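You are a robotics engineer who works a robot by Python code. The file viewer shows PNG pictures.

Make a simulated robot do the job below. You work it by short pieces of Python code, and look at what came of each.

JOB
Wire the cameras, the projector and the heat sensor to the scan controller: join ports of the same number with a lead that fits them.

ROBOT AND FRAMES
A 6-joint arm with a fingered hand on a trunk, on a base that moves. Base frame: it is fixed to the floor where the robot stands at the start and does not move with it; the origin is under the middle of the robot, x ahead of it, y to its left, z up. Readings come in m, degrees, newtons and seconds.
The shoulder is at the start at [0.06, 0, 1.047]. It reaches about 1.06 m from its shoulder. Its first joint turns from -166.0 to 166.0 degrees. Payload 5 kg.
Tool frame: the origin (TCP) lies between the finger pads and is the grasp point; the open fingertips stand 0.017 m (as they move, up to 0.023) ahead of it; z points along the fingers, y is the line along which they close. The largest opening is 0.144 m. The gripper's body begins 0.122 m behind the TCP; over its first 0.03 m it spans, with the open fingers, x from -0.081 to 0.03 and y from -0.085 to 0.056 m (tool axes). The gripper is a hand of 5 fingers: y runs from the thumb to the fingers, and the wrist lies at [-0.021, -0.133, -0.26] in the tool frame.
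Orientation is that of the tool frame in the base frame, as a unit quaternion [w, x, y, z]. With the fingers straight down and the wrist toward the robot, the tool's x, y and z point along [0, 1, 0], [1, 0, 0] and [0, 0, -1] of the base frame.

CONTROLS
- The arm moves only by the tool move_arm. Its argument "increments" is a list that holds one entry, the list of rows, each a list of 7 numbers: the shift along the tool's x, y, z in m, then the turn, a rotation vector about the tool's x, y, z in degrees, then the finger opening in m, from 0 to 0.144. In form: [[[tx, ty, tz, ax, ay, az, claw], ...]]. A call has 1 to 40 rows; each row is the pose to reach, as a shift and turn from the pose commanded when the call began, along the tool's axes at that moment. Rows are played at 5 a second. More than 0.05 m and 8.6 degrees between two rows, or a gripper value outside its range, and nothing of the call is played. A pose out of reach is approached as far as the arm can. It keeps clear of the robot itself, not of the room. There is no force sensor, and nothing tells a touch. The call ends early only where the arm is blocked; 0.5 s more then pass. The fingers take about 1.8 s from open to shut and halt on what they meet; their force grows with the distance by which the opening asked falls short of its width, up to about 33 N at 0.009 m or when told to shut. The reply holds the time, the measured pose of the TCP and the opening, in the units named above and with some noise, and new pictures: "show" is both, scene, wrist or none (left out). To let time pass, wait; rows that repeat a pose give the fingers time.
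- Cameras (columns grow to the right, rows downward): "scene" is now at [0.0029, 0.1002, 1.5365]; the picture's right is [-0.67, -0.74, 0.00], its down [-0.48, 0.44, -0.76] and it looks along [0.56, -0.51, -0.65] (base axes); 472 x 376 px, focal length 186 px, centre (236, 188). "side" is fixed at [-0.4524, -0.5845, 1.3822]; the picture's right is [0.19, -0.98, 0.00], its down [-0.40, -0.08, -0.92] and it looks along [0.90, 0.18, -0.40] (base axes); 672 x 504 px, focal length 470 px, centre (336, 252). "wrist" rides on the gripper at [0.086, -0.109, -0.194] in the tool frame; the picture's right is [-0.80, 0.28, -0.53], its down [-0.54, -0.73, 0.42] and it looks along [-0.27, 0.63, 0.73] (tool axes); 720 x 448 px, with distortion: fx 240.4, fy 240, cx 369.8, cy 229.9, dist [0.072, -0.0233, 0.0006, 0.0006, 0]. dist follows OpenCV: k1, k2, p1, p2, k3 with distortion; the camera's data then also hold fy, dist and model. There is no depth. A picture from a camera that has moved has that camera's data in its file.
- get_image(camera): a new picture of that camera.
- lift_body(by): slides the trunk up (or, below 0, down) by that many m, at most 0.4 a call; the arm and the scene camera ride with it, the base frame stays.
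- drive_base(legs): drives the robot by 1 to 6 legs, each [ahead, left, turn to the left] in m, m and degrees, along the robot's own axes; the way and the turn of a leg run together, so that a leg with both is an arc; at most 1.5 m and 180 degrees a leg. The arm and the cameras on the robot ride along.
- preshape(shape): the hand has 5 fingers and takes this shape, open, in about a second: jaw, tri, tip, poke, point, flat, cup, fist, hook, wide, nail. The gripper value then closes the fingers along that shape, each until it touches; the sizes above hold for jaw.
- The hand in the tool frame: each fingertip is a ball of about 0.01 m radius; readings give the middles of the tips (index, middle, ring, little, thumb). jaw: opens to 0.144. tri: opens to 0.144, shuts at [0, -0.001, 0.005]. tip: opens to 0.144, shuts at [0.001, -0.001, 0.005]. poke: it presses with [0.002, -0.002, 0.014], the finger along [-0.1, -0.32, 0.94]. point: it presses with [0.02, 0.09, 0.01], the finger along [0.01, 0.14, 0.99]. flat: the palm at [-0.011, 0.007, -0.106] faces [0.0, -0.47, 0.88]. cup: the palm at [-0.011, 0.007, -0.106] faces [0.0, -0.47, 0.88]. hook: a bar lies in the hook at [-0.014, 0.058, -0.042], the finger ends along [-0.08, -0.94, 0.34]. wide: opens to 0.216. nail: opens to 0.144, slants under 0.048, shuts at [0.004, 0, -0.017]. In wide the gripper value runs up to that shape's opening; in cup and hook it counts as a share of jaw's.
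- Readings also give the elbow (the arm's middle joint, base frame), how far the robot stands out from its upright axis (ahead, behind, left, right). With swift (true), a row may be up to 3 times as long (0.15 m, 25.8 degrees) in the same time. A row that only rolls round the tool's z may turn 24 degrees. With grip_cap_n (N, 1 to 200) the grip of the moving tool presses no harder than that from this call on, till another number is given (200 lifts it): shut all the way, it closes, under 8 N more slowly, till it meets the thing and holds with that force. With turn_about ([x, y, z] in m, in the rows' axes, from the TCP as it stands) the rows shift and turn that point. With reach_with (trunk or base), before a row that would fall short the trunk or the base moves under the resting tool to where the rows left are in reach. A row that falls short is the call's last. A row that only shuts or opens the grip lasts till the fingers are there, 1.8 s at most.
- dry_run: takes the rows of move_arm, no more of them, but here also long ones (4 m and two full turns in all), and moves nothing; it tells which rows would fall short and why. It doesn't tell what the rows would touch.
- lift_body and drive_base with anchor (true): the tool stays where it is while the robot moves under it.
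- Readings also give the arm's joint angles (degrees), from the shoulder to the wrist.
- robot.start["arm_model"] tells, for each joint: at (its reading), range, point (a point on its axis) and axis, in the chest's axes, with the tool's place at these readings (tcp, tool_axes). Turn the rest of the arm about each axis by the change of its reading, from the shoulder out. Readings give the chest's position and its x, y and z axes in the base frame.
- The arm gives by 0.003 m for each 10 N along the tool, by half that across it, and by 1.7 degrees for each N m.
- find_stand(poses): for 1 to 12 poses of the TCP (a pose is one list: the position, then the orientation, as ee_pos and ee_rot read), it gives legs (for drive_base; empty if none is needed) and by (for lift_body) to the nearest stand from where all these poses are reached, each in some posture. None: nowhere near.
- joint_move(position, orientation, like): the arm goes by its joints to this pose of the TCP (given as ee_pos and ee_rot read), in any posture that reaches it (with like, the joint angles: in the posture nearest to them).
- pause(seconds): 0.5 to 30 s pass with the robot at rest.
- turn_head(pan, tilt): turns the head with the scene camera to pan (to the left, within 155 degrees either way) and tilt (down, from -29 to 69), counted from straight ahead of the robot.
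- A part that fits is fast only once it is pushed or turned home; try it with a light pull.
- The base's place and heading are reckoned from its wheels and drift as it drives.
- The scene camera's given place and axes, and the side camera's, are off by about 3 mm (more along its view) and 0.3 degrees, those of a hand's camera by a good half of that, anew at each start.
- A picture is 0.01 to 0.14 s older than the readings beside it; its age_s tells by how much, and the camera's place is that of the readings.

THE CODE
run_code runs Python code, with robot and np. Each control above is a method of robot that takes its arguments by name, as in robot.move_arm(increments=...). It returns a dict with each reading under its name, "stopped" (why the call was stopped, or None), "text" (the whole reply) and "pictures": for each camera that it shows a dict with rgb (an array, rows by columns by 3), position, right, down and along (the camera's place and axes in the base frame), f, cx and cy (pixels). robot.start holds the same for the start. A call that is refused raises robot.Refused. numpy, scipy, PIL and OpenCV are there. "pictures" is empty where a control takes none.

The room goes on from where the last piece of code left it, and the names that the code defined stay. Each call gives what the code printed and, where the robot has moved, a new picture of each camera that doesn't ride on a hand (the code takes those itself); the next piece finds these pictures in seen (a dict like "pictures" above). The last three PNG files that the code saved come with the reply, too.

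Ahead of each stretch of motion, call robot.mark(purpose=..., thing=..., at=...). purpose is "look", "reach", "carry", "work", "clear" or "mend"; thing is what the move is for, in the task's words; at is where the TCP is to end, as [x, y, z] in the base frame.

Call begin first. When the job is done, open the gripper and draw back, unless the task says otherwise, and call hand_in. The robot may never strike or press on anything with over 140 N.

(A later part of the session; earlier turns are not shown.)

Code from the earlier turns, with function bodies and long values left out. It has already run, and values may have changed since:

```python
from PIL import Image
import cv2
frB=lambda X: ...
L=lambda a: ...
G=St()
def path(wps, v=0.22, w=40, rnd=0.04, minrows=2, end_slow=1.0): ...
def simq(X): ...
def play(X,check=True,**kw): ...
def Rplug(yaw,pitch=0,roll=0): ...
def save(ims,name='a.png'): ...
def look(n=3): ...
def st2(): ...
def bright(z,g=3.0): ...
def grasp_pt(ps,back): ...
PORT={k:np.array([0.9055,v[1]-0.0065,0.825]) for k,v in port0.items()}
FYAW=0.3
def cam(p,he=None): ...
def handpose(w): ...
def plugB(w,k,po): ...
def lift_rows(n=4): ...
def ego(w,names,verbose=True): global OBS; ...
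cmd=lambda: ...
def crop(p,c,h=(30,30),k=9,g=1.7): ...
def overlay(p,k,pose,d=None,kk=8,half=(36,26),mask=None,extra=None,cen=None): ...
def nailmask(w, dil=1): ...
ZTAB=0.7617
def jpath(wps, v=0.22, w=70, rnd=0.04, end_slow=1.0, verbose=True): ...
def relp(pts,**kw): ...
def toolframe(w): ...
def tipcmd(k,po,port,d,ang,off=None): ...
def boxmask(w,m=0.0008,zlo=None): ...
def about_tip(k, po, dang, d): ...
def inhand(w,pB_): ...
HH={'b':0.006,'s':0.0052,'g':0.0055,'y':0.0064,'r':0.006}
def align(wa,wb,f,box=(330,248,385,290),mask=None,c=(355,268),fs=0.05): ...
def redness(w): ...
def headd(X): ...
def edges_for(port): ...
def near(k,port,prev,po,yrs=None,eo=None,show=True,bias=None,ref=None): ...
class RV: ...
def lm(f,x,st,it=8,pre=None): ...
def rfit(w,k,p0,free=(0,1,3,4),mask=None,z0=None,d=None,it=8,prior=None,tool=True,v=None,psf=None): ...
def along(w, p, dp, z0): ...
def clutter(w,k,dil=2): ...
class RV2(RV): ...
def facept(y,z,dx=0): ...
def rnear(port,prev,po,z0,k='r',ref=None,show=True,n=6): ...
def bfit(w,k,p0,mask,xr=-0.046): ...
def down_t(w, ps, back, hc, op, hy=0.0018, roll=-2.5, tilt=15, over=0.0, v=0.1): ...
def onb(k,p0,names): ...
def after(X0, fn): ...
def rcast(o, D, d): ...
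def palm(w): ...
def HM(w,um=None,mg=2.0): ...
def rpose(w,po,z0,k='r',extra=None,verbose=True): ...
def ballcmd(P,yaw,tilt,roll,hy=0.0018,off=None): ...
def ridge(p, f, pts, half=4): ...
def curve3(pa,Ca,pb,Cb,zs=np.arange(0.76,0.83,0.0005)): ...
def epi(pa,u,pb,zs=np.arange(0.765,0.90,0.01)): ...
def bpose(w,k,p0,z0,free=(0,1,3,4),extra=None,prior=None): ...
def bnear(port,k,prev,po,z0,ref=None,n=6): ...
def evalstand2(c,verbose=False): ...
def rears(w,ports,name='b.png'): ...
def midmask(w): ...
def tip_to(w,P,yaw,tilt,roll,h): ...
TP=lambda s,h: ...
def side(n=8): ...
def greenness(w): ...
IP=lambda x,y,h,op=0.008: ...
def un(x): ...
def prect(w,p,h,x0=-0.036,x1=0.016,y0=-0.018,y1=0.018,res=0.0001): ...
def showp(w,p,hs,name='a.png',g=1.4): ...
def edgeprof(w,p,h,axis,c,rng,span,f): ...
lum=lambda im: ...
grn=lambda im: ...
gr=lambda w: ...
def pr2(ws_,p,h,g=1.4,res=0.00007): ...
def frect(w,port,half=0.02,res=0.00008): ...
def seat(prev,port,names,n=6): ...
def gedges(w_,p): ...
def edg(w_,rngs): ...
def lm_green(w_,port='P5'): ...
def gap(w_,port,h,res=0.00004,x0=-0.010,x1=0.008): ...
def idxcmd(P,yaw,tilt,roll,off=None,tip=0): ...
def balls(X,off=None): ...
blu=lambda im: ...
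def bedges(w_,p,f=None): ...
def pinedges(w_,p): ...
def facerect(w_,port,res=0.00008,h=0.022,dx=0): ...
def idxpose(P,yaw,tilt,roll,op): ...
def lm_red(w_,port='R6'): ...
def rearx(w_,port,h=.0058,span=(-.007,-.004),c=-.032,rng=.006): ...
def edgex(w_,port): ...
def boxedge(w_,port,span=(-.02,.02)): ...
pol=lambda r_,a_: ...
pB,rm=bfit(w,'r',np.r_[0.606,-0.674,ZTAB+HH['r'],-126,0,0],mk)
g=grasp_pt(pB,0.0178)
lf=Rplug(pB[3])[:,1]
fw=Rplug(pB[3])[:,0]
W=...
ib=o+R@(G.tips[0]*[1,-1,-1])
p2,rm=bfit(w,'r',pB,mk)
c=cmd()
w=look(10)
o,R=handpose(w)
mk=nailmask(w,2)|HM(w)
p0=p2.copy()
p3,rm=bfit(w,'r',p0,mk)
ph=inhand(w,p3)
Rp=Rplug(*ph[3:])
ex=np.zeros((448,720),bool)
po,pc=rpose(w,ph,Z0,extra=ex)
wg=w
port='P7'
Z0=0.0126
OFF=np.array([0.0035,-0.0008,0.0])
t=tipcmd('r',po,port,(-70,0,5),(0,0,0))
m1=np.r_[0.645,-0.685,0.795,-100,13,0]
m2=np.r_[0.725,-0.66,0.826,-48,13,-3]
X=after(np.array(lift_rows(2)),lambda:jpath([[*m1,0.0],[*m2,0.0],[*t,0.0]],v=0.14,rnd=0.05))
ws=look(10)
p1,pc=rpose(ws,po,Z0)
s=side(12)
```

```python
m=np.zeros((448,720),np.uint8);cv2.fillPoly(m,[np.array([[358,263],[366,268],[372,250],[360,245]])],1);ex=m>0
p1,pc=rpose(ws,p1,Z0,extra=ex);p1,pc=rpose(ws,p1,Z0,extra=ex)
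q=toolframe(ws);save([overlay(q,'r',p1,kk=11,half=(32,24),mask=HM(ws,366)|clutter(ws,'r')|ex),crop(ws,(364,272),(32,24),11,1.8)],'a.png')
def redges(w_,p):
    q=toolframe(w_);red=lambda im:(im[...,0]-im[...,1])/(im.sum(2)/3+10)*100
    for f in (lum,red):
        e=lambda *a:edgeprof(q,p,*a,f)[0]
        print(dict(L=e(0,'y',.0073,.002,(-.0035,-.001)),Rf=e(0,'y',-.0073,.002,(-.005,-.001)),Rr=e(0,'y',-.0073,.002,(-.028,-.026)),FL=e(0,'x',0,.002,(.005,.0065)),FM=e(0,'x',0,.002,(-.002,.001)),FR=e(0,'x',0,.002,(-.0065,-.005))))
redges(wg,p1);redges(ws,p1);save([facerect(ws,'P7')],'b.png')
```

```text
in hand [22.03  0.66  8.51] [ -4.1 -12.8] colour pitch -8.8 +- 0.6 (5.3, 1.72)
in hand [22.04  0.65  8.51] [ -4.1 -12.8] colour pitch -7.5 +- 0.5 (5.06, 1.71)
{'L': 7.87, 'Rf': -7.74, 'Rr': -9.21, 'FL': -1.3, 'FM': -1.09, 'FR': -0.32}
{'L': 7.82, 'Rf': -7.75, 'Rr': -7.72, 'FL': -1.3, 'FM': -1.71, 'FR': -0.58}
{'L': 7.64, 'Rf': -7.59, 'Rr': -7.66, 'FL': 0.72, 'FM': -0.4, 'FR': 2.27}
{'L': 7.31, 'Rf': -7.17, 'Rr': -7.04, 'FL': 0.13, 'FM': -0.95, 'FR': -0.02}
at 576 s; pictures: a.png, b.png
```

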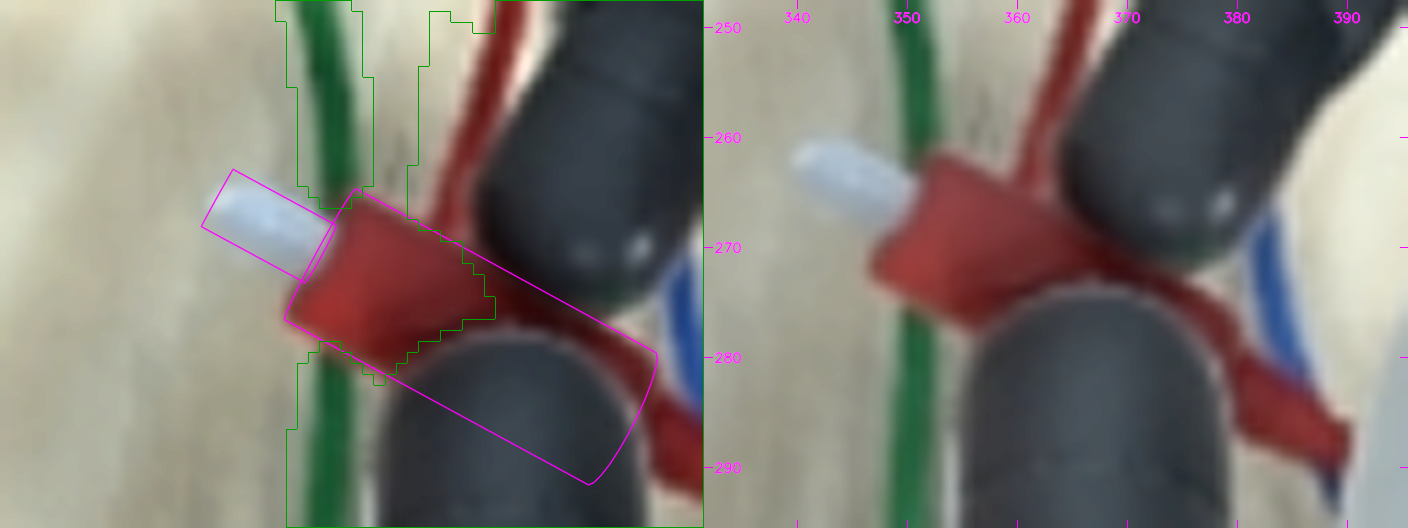

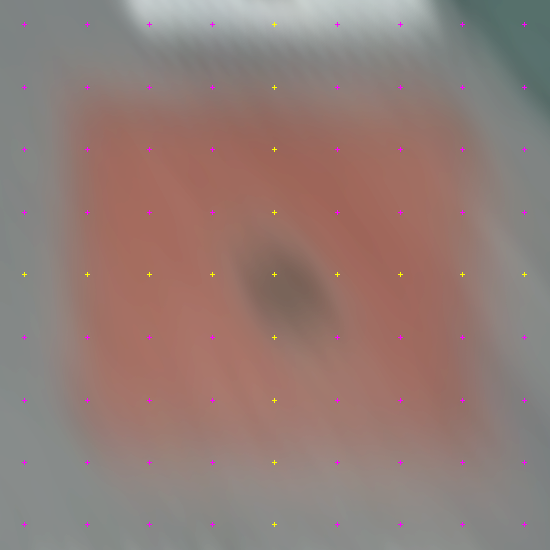

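```python
po=along(ws,p1,2.8,Z0);po[5]=7;print(po);OFF=handpose(ws)[0]-G.cp;print(OFF)
t=tipcmd('r',po,port,(-9,0,0.5),(0,0,0));print(t)
robot.mark(purpose='carry',thing='red lead (7): plug to projector port 7',at=L(frB(t[:3])))
play(path([[*t,0.0]],v=0.07,end_slow=1.6),grip_cap_n=24)
wn,pf=rnear(port,ws,po,Z0,n=10);print(G.open,lm_green(wn));redges(wn,pf)
s=side(12);Image.fromarray(crop(s,(490,315),(90,50),8,1.25)).save('b.png')
```

```text
[ 0.0223  0.0012  0.0094 -2.444  -9.9512  7.    ]
[ 0.0043 -0.0009 -0.0002]
[ 0.8664 -0.5835  0.8084  2.6251  9.5466 -7.516 ]
in hand [22.07  1.52  9.43] [ -1.3 -10. ] colour pitch -9.0 +- 0.7 (2.56, 1.5)
dev [ 3.8  0.2 -0.7] tips [  4.2  12.8 -16.1   4.  -13.2 -18.3] hand-cmd [ 4.22 -1.62 -0.51] edge [0.03 0.42 0.58] cam x 5.7
plug change [-0.26  0.36  1.1 ] >> tip [-9.39 -0.01  0.04] [ 1.6 -0.2 -0.4] if unmoved [-9.1  -0.54  0.11]
0.005 (9.01, -9.32, -0.16, -31.57, array([  5.4, 181.1, 177.7]))
{'L': 7.66, 'Rf': -7.78, 'Rr': -7.8, 'FL': 0.75, 'FM': -0.29, 'FR': -0.07}
{'L': 7.06, 'Rf': -7.14, 'Rr': -7.11, 'FL': 0.25, 'FM': -0.71, 'FR': -0.62}
at 578 s; pictures: scene, side, a.png, b.png
```

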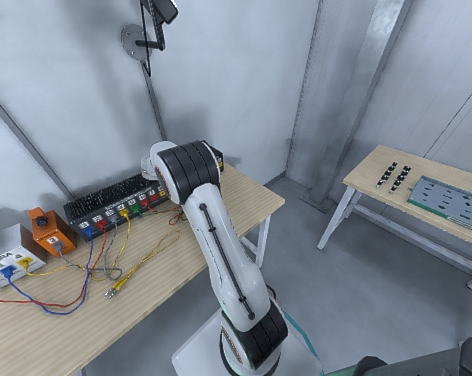

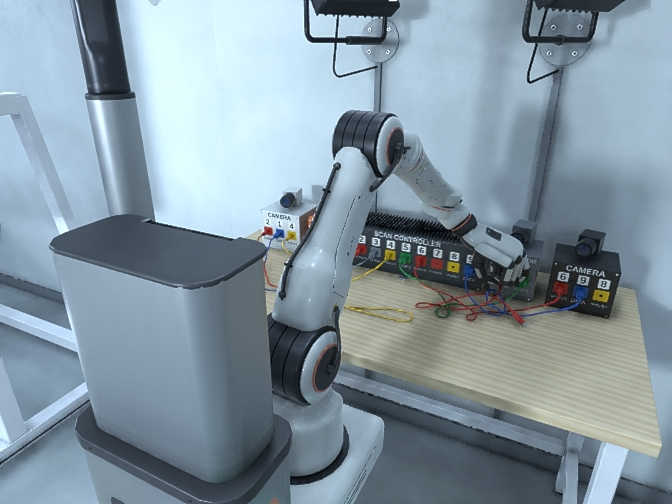

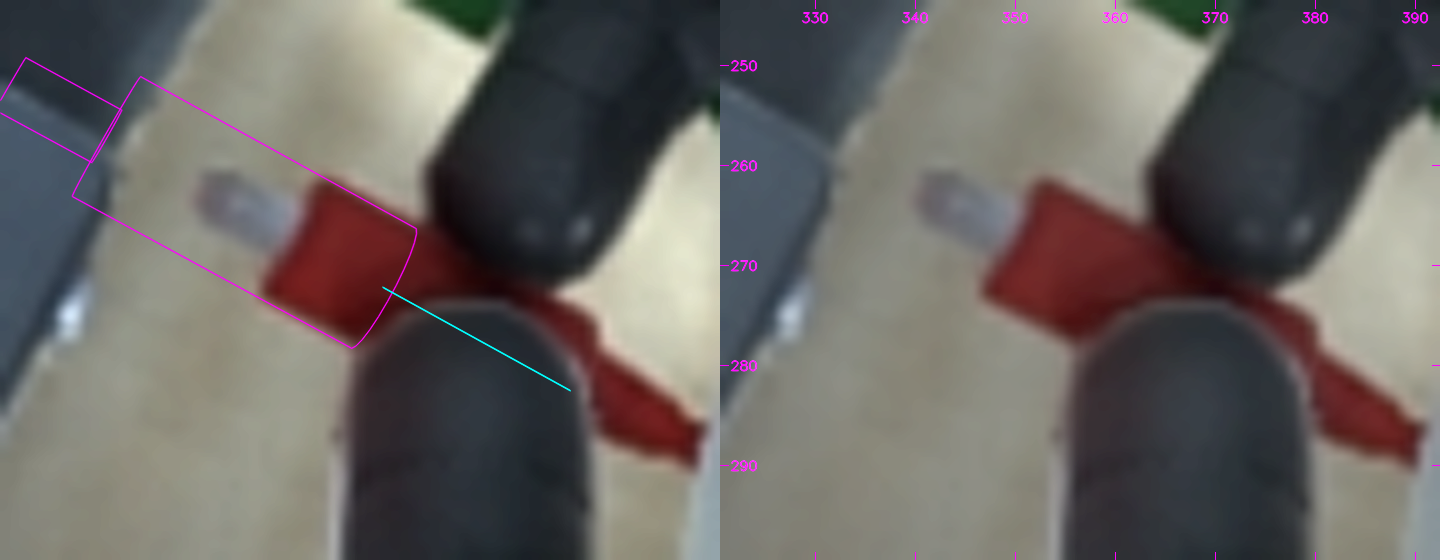

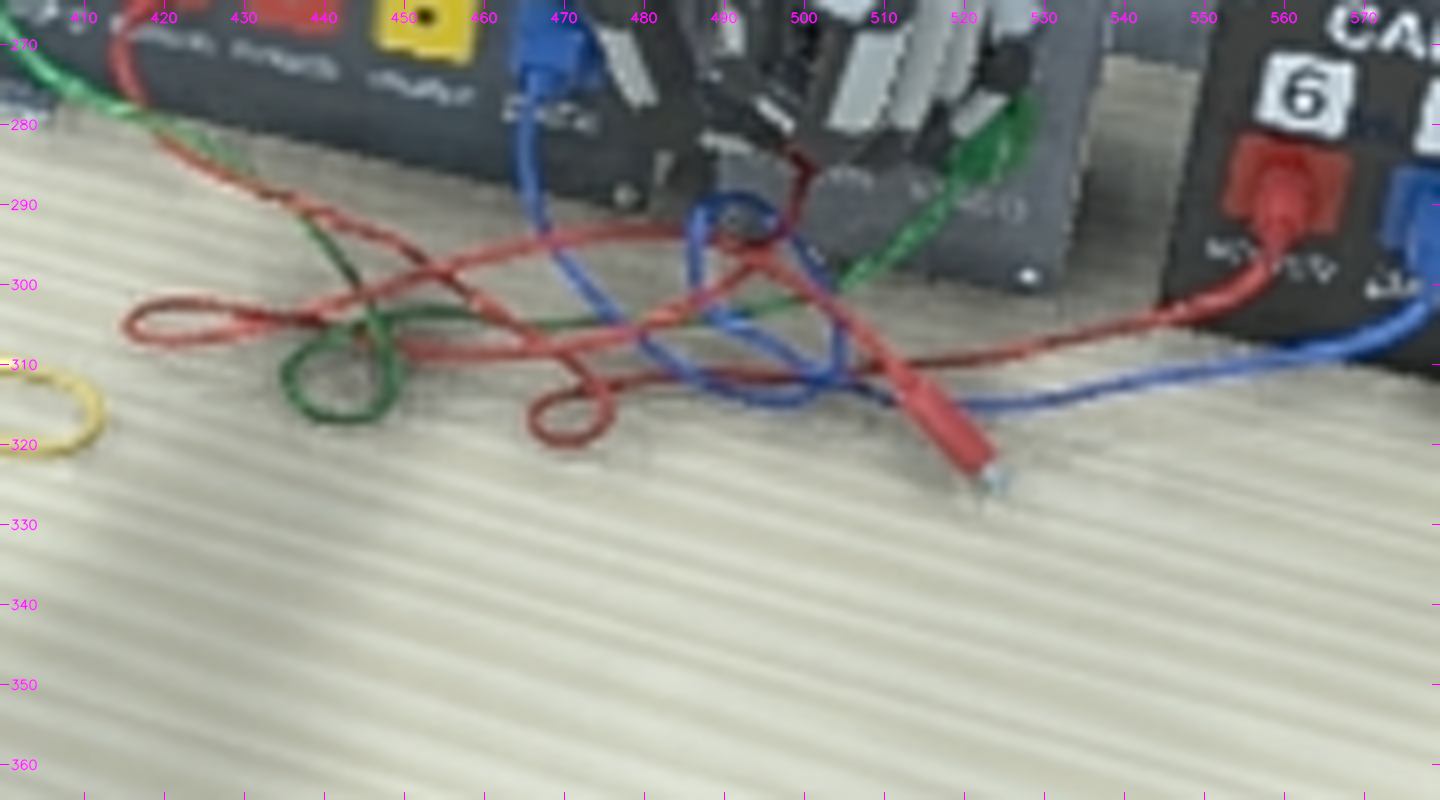

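```python
def lms(w_):
    pg=np.r_[PORT['P5'],FYAW,0,0];pb_=np.r_[PORT['C9'],FYAW,0,0]
    g=[edgeprof(w_,pg,*a,f)[0] for f in (lum,grn) for a in ((.0055,'y',-.0098,.003,(-.013,-.006)),(-.0055,'y',.0098,.003,(-.013,-.006)))]
    b=[edgeprof(w_,pb_,*a,f)[0] for f in (lum,blu) for a in ((.0058,'y',-.0075,.003,(-.026,-.012)),(-.0058,'y',.0075,.003,(-.026,-.012)))]
    print('P5',g,np.mean(g).round(2),'C9',b,np.mean(b).round(2),'rear C9',edgeprof(w_,pb_,.0058,'x',-.0287,.003,(-.007,-.004),lum)[0])
lms(ws);lms(wn)
rears(ws,['C9','P5'],'a.png');rears(wn,['C9','P5'],'b.png');save([gap(ws,'C9',0.0058),gap(ws,'R9',0.0058),gap(ws,'P5',0.0055)],'c.png')
```

```text
P5 [-9.43, 10.71, -9.49, 10.59] 0.6 C9 [-7.44, 8.23, -7.28, 8.23] 0.44 rear C9 -30.89
P5 [-9.58, 10.16, -9.32, 9.71] 0.24 C9 [-8.0, 5.2, -7.87, 7.55] -0.78 rear C9 -30.35
C9 [-60.7  45.1 185.5]
R9 [-61.7 315.8 185.5]
P5 [-61.3 180.  185.5]
at 578 s; pictures: a.png, b.png, c.png
```

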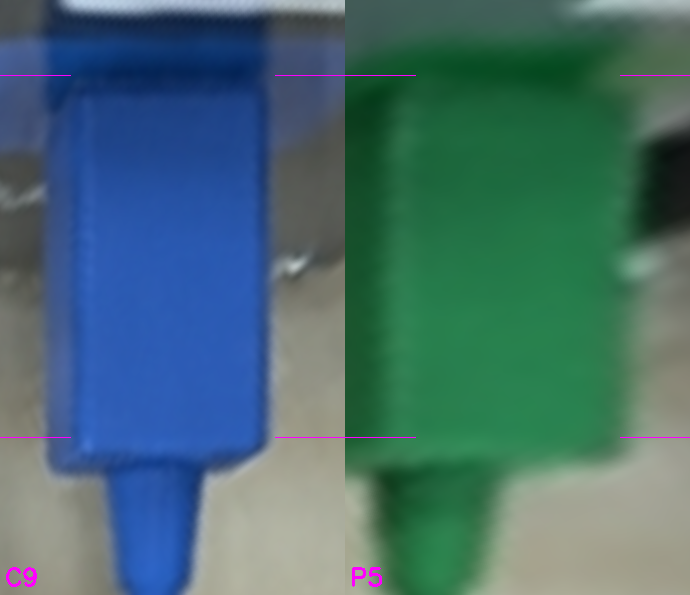

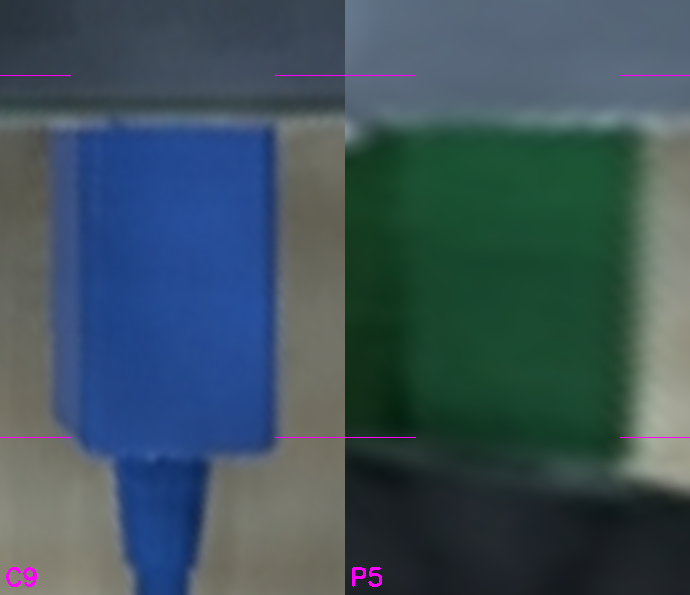

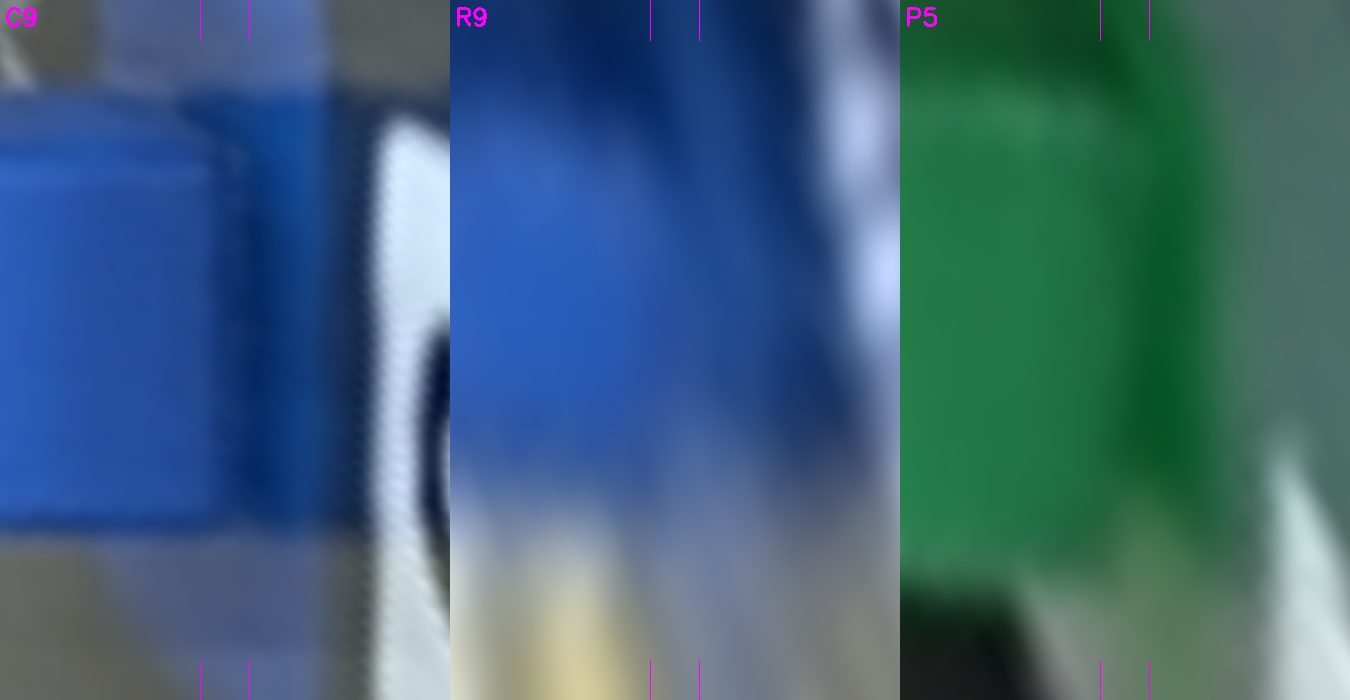

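```python
po=along(wn,pf,0.4,Z0);po[5]=7
t=about_tip('r',po,np.array([-1.5,-0.2,0]),(6,-1.1,-0.7));c=cmd()
robot.mark(purpose='work',thing='red lead (7): plug into projector port 7',at=L(frB(t[:3]+[0.013,0,0])))
play([np.r_[c+(t-c)*a,0.0] for a in (0.35,0.8,1.0)])
wo=wn;wn,pf=rnear(port,wn,po,Z0,n=10);print(G.open);lms(wn);redges(wn,pf)
```

```text
in hand [22.33  1.49  9.51] [-1.8 -9.6] colour pitch -10.1 +- 0.9 (2.84, 1.28)
dev [4.3 1.6 0.5] tips [  4.2  12.8 -16.1   4.  -13.2 -18.3] hand-cmd [ 4.65 -1.84  0.48] edge [-6.16  0.99  1.15] cam x 16.0
plug change [ 0.22 -0.1  -0.7 ] >> tip [-2.72 -1.21  0.52] [-0.2  0.1 -0.8] if unmoved [-2.95 -1.    0.49]
0.0045
P5 [-8.97, 11.26, -8.58, 6.84] 0.14 C9 [-7.81, 5.28, -7.64, 7.66] -0.63 rear C9 -29.82
{'L': 7.64, 'Rf': -7.81, 'Rr': -7.79, 'FL': 0.46, 'FM': -0.59, 'FR': -0.33}
{'L': 7.03, 'Rf': -7.19, 'Rr': -7.13, 'FL': -0.09, 'FM': -0.89, 'FR': -0.78}
at 579 s; pictures: scene, side, a.png
```

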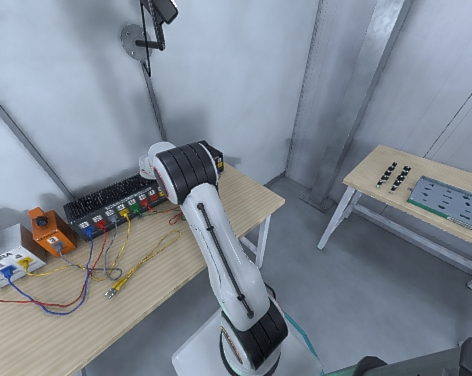

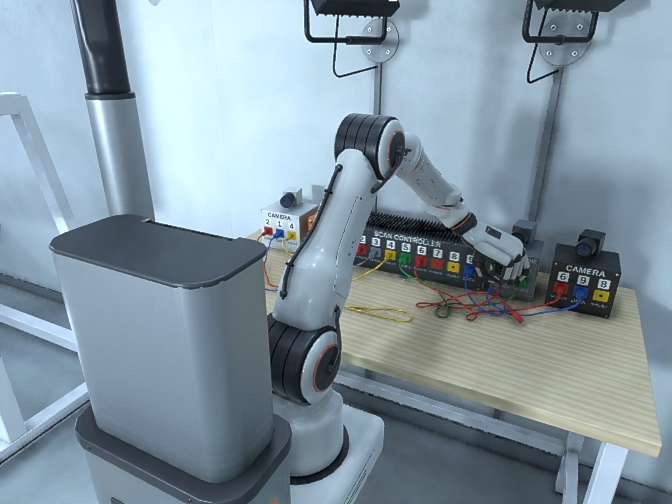

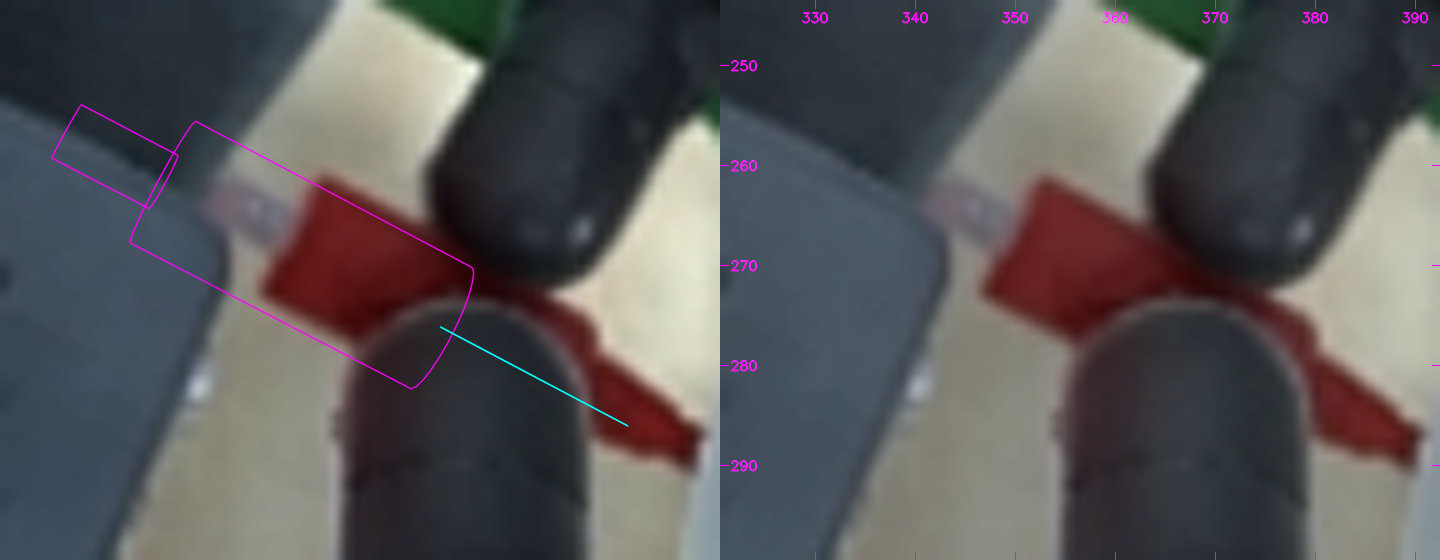

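```python
pg=np.r_[PORT['P5'],FYAW,0,0];pb_=np.r_[PORT['C9'],FYAW,0,0];pr_=np.r_[PORT['R6'],FYAW,0,0]
red=lambda im:(im[...,0]-im[...,1])/(im.sum(2)/3+10)*100
for w_ in (ws,wo,wn):
    print([edgeprof(w_,pg,*a,f)[0] for f in (lum,grn) for a in ((.0055,'y',-.0098,.003,(-.021,-.014)),(-.0055,'y',.0098,.003,(-.019,-.014)))],
      [edgeprof(w_,pb_,*a,f)[0] for f in (lum,blu) for a in ((.0058,'y',-.0075,.003,(-.026,-.014)),(-.0058,'y',.0075,.0015,(-.026,-.014)))],
      [edgeprof(w_,pr_,*a,f)[0] for f in (lum,red) for a in ((0,'y',-.011,.004,(-.026,-.016)),(0,'y',.011,.004,(-.026,-.016)))],((handpose(w_)[0]-PORT[port])*1000).round(2),((handpose(dict(w_,corr=np.zeros(6)))[0]-PORT[port])*1000).round(2))
rears(wo,['C9','P5','R6'],'a.png');rears(wn,['C9','P5','R6'],'b.png')
```

```text
[-8.59, 11.2, -8.8, 10.79] [-7.44, 8.23, -7.27, 8.22] [-8.89, 13.0, -7.83, 12.0] [-97.53  -3.8   -7.94] [-97.29  -3.64  -8.45]
[-9.4, 10.44, -9.04, 9.83] [-7.98, 7.53, -7.86, 7.55] [-10.01, 12.6, -8.91, 11.13] [-39.18  -4.57 -12.58] [-38.97  -3.88 -13.36]
[-8.38, 11.16, -8.17, 10.59] [-7.81, 7.69, -7.63, 7.67] [-9.89, 12.71, -8.72, 11.22] [-32.9   -5.06 -12.19] [-32.68  -2.84 -12.74]
at 579 s; pictures: a.png, b.png
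```

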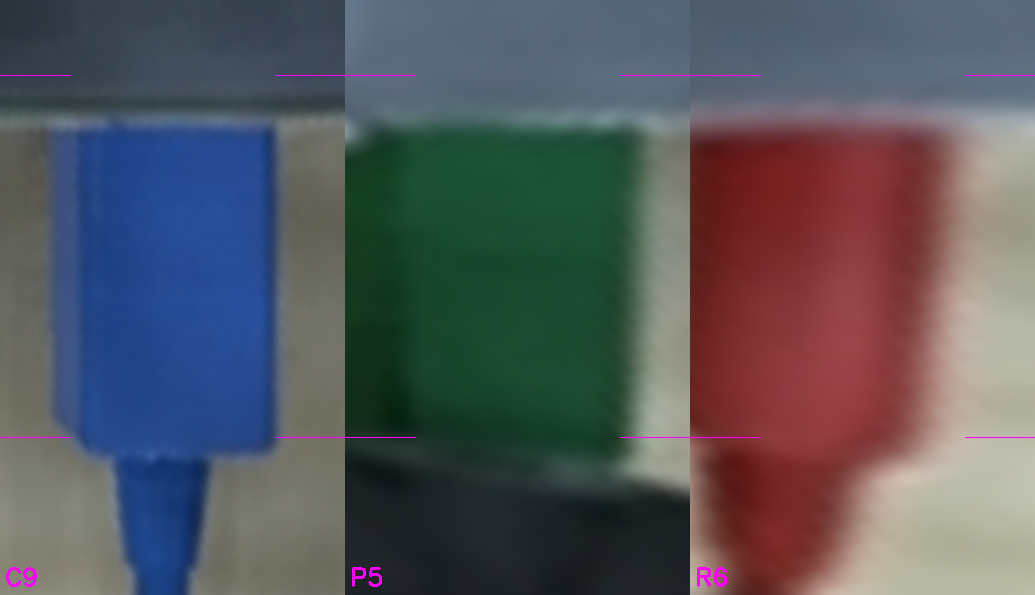

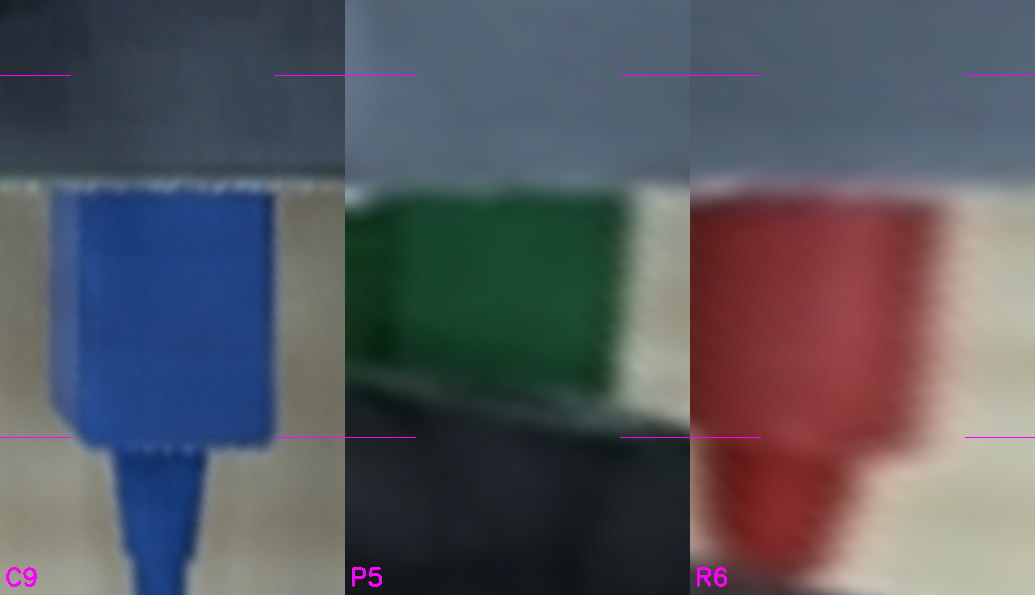

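```python
po=pf.copy()
t=about_tip('r',po,np.array([0.3,0,-3.2]),(0.8,0.2,-0.4));c=cmd()
play([np.r_[c+(t-c)*a,0.0] for a in (0.5,1.0)])
def lm3(w_):
    v=np.array([np.mean([edgeprof(w_,pg,*a,f)[0] for f in (lum,grn) for a in ((.0055,'y',-.0098,.003,(-.021,-.014)),(-.0055,'y',.0098,.003,(-.019,-.014)))]),
      np.mean([edgeprof(w_,pb_,*a,f)[0] for f in (lum,blu) for a in ((.0058,'y',-.0075,.003,(-.026,-.014)),(-.0058,'y',.0075,.0015,(-.026,-.014)))]),
      np.mean([edgeprof(w_,pr_,*a,f)[0] for f in (lum,red) for a in ((0,'y',-.011,.004,(-.026,-.016)),(0,'y',.011,.004,(-.026,-.016)))])]);return v
def dcam(w_):
    v=lm3(w_)-lm3(ws);c_=cam(w_)[0];k1=(c_[1]-PORT['C9'][1])/(c_[2]-0.8206);k2=(c_[1]-PORT['R6'][1])/(c_[2]-0.8206);k0=(c_[1]-PORT['P5'][1])/(c_[2]-0.8206)
    d=np.linalg.solve([[1,-k1],[1,-k2]],v[1:]);print('landmarks',v.round(2),'cam error y,z',d.round(2),'P5 own shift',round(v[0]-d[0]+k0*d[1],2));return d
wo=wn;wn,pf=rnear(port,wn,po,Z0,n=10);dcam(wo);dcam(wn)
s=side(24);Image.fromarray(crop(s,(508,278),(30,22),18,1.8)).save('b.png')
```

```text
in hand [22.43  1.44  9.5 ] [-1.8 -9.6] colour pitch -6.3 +- 1.8 (2.8, 1.28)
dev [3.9 0.7 0.4] tips [  4.2  12.8 -16.1   4.  -13.2 -18.3] hand-cmd [ 4.31 -1.74  0.33] edge [-7.56  0.82  1.24] cam x 16.6
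plug change [ 0.09 -0.05  0.  ] >> tip [-2.12 -1.27 -0.05] [-0.2  0.  -3.3] if unmoved [-2.21 -1.23 -0.06]
landmarks [ 0.15 -0.46 -0.74] cam error y,z [-0.4   0.22] P5 own shift 0.78
landmarks [-0.33 -0.78 -1.42] cam error y,z [-0.63  0.48] P5 own shift 0.83
at 580 s; pictures: scene, side, a.png, b.png
```

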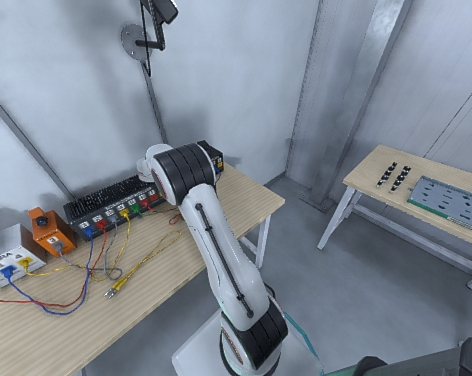

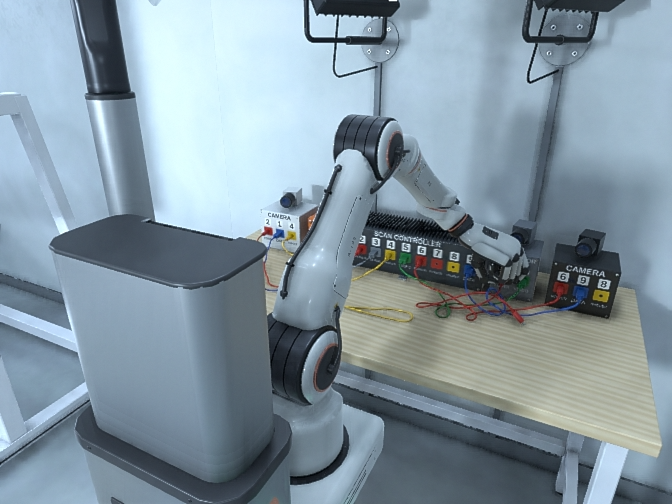

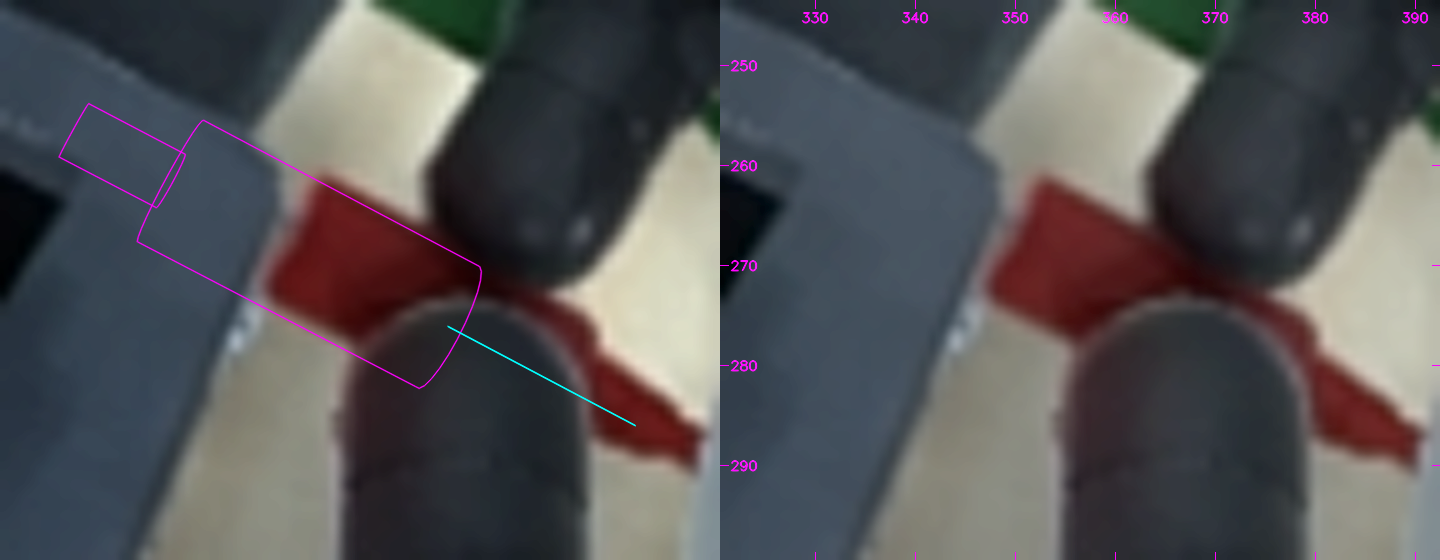

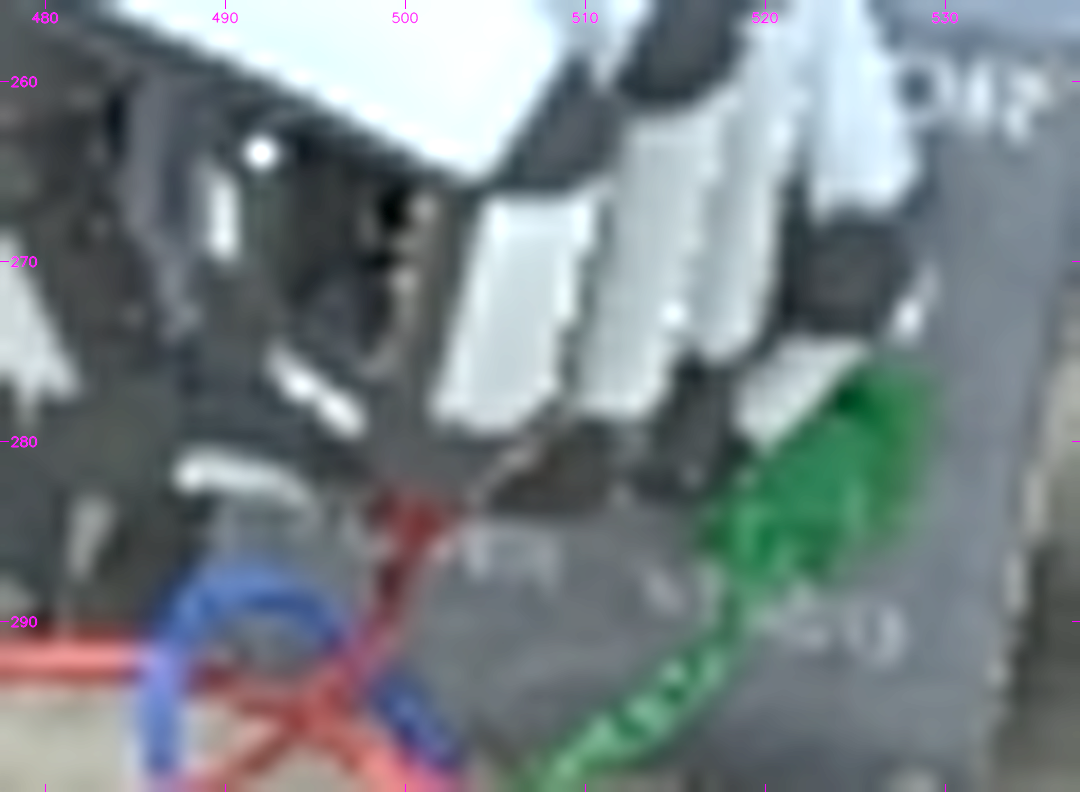

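```python
po=pf.copy()
relp([(1.5,0.1,0.1),(3.3,0.15,0.15),(5.0,0.15,0.15),(6.5,0.15,0.15)],grip_cap_n=28)
wo=wn;wn,pf=rnear(port,wn,po,Z0,n=8);dcam(wn)
align(wo,wn,redness,mask=nailmask(wn,2)|HM(wn)|boxmask(wn,0.001),box=(345,252,392,292))
print('rear C9',edgeprof(wo,pb_,.0058,'x',-.030,.003,(-.007,-.004),lum)[0],edgeprof(wn,pb_,.0058,'x',-.030,.003,(-.007,-.004),lum)[0])
```

```text
in hand [22.1   1.65  9.55] [-1.  -9.6] colour pitch 3.7 +- 4.2 (3.17, 1.42)
dev [ 1.9 -0.1  1. ] tips [  4.2  12.8 -16.1   4.  -13.2 -18.3] hand-cmd [ 2.22 -1.45  0.45] edge [-8.71 -5.09  0.84] cam x 20.7
plug change [-0.33  0.21  0.82] >> tip [ 1.93 -0.45  0.19] [ 0.6 -0.  -3.5] if unmoved [ 2.27 -0.78  0.26]
landmarks [-0.43 -0.91 -1.53] cam error y,z [-0.76  0.47] P5 own shift 0.85
shift [ 0.73 -0.66] turn 0.97
rear C9 -29.94 -30.27
at 581 s; pictures: scene, side, a.png
```

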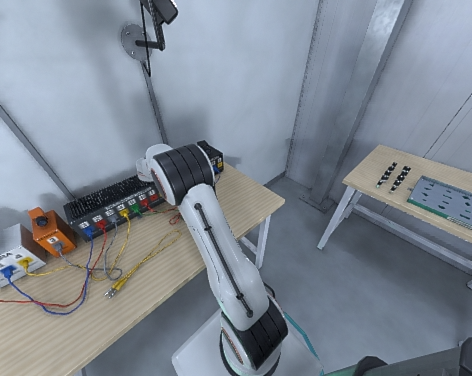

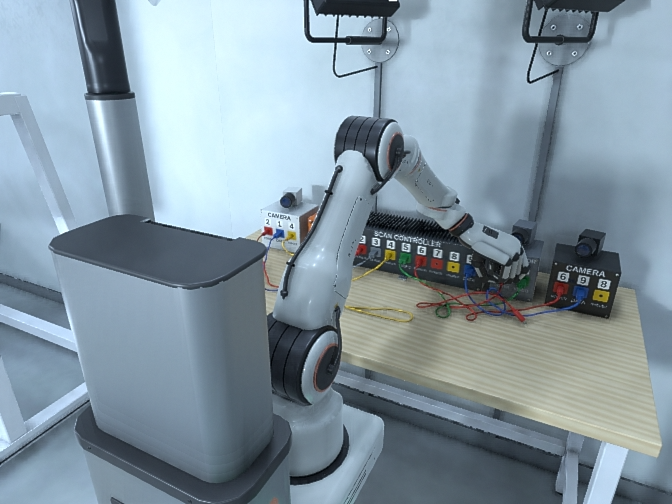

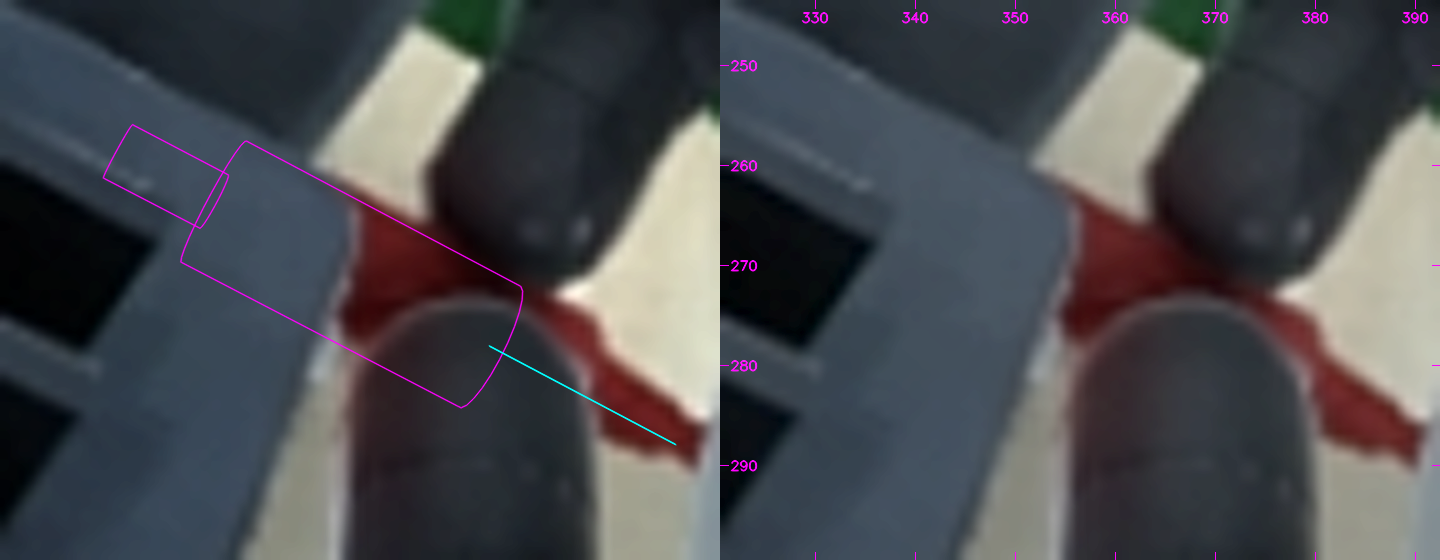

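```python
relp([(1.3,0.3,0),(2.7,0.45,0),(4,0.45,0)])
wo=wn;wn,pf=rnear(port,wn,po,Z0,n=8);dcam(wn)
print('rear C9',edgeprof(wn,pb_,.0058,'x',-.030,.003,(-.007,-.004),lum)[0])
save(pr2([wo,wn],po,0.0),'b.png')
```

```text
in hand [21.49  1.28  9.66] [ 0.  -9.6] colour pitch -25.1 +- 42.0 (4.73, 1.32)
dev [ 0.3 -0.3  0.9] tips [  5.8  12.5 -15.4   3.3 -12.1 -18.5] hand-cmd [ 0.66 -2.14  0.4 ] edge [-7.47 -4.27 -0.04] cam x 23.1
plug change [-0.94 -0.17  1.84] >> tip [ 3.76 -0.87  0.17] [ 1.7 -0.2 -3.6] if unmoved [ 4.71 -0.98  0.19]
landmarks [-0.02 -1.02 -1.25] cam error y,z [-0.96  0.17] P5 own shift 1.13
rear C9 -30.86
at 582 s; pictures: scene, side, a.png, b.png
```

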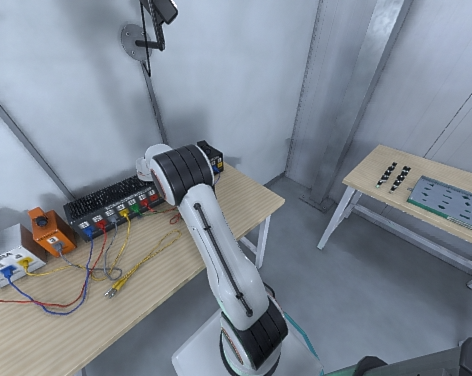

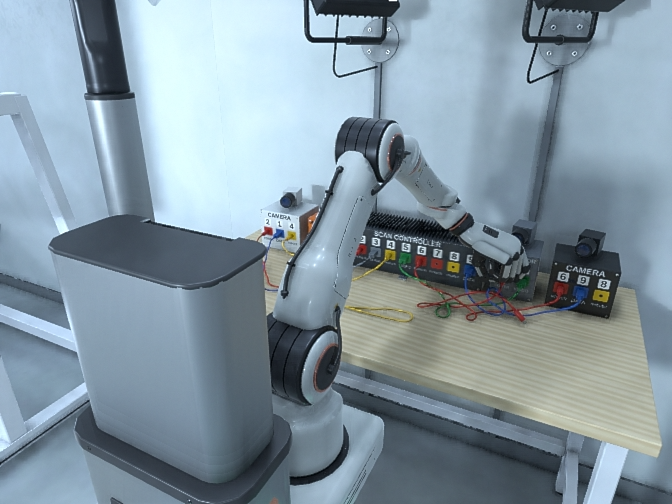

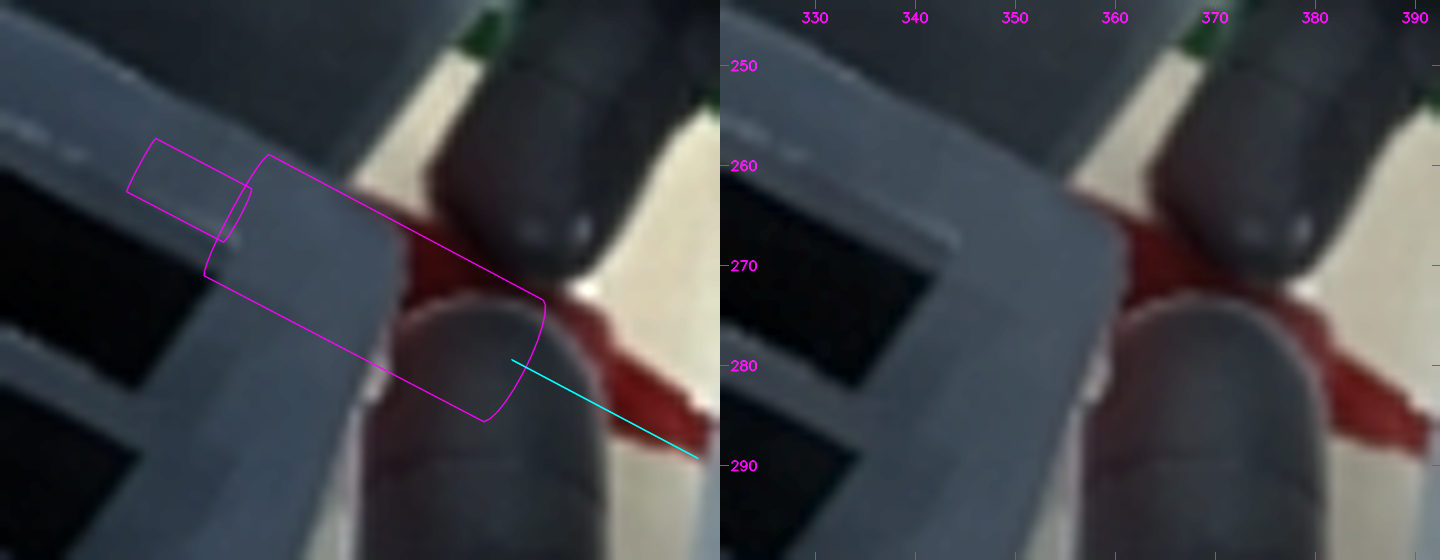

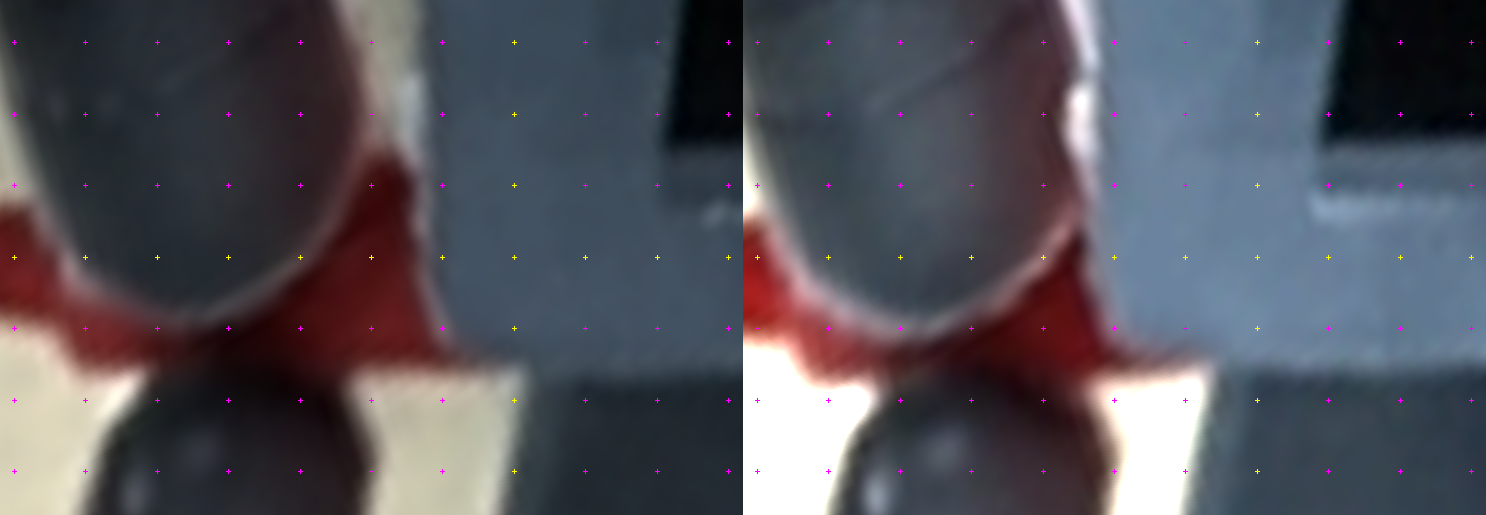

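```python
relp([(1.2,0.6,0),(3,1.0,0),(5,1.1,0),(6.5,1.1,0)])
wo=wn;wn=seat(wo,port,['C9','P7']);dcam(wn)
def rrear(w_,port):
    pg_=np.r_[PORT[port],FYAW,0,0];return edgeprof(w_,pg_,0.0,'x',-.031,.005,(-.0068,-.0052),lum),edgeprof(w_,pg_,0,'y',-.0075,.003,(-.0275,-.0255),lum)
print('rear C9',edgeprof(wn,pb_,.0058,'x',-.030,.003,(-.007,-.004),lum)[0],rrear(wn,port),rrear(wo,port))
```

```text
dev [ 0.5 -1.2  0.4] tips [  5.8  12.5 -15.4   1.7 -11.9 -18. ] hand-cmd [ 0.81 -3.12  0.75]
landmarks [-1.76 -1.05 -0.88] cam error y,z [-1.09 -0.13] P5 own shift -0.82
rear C9 -29.98 ((-33.54, 0.49), (-10.85, 3.58)) ((-26.82, 0.73), (-6.33, 1.3))
at 583 s; pictures: scene, side, b.png, a.png
```

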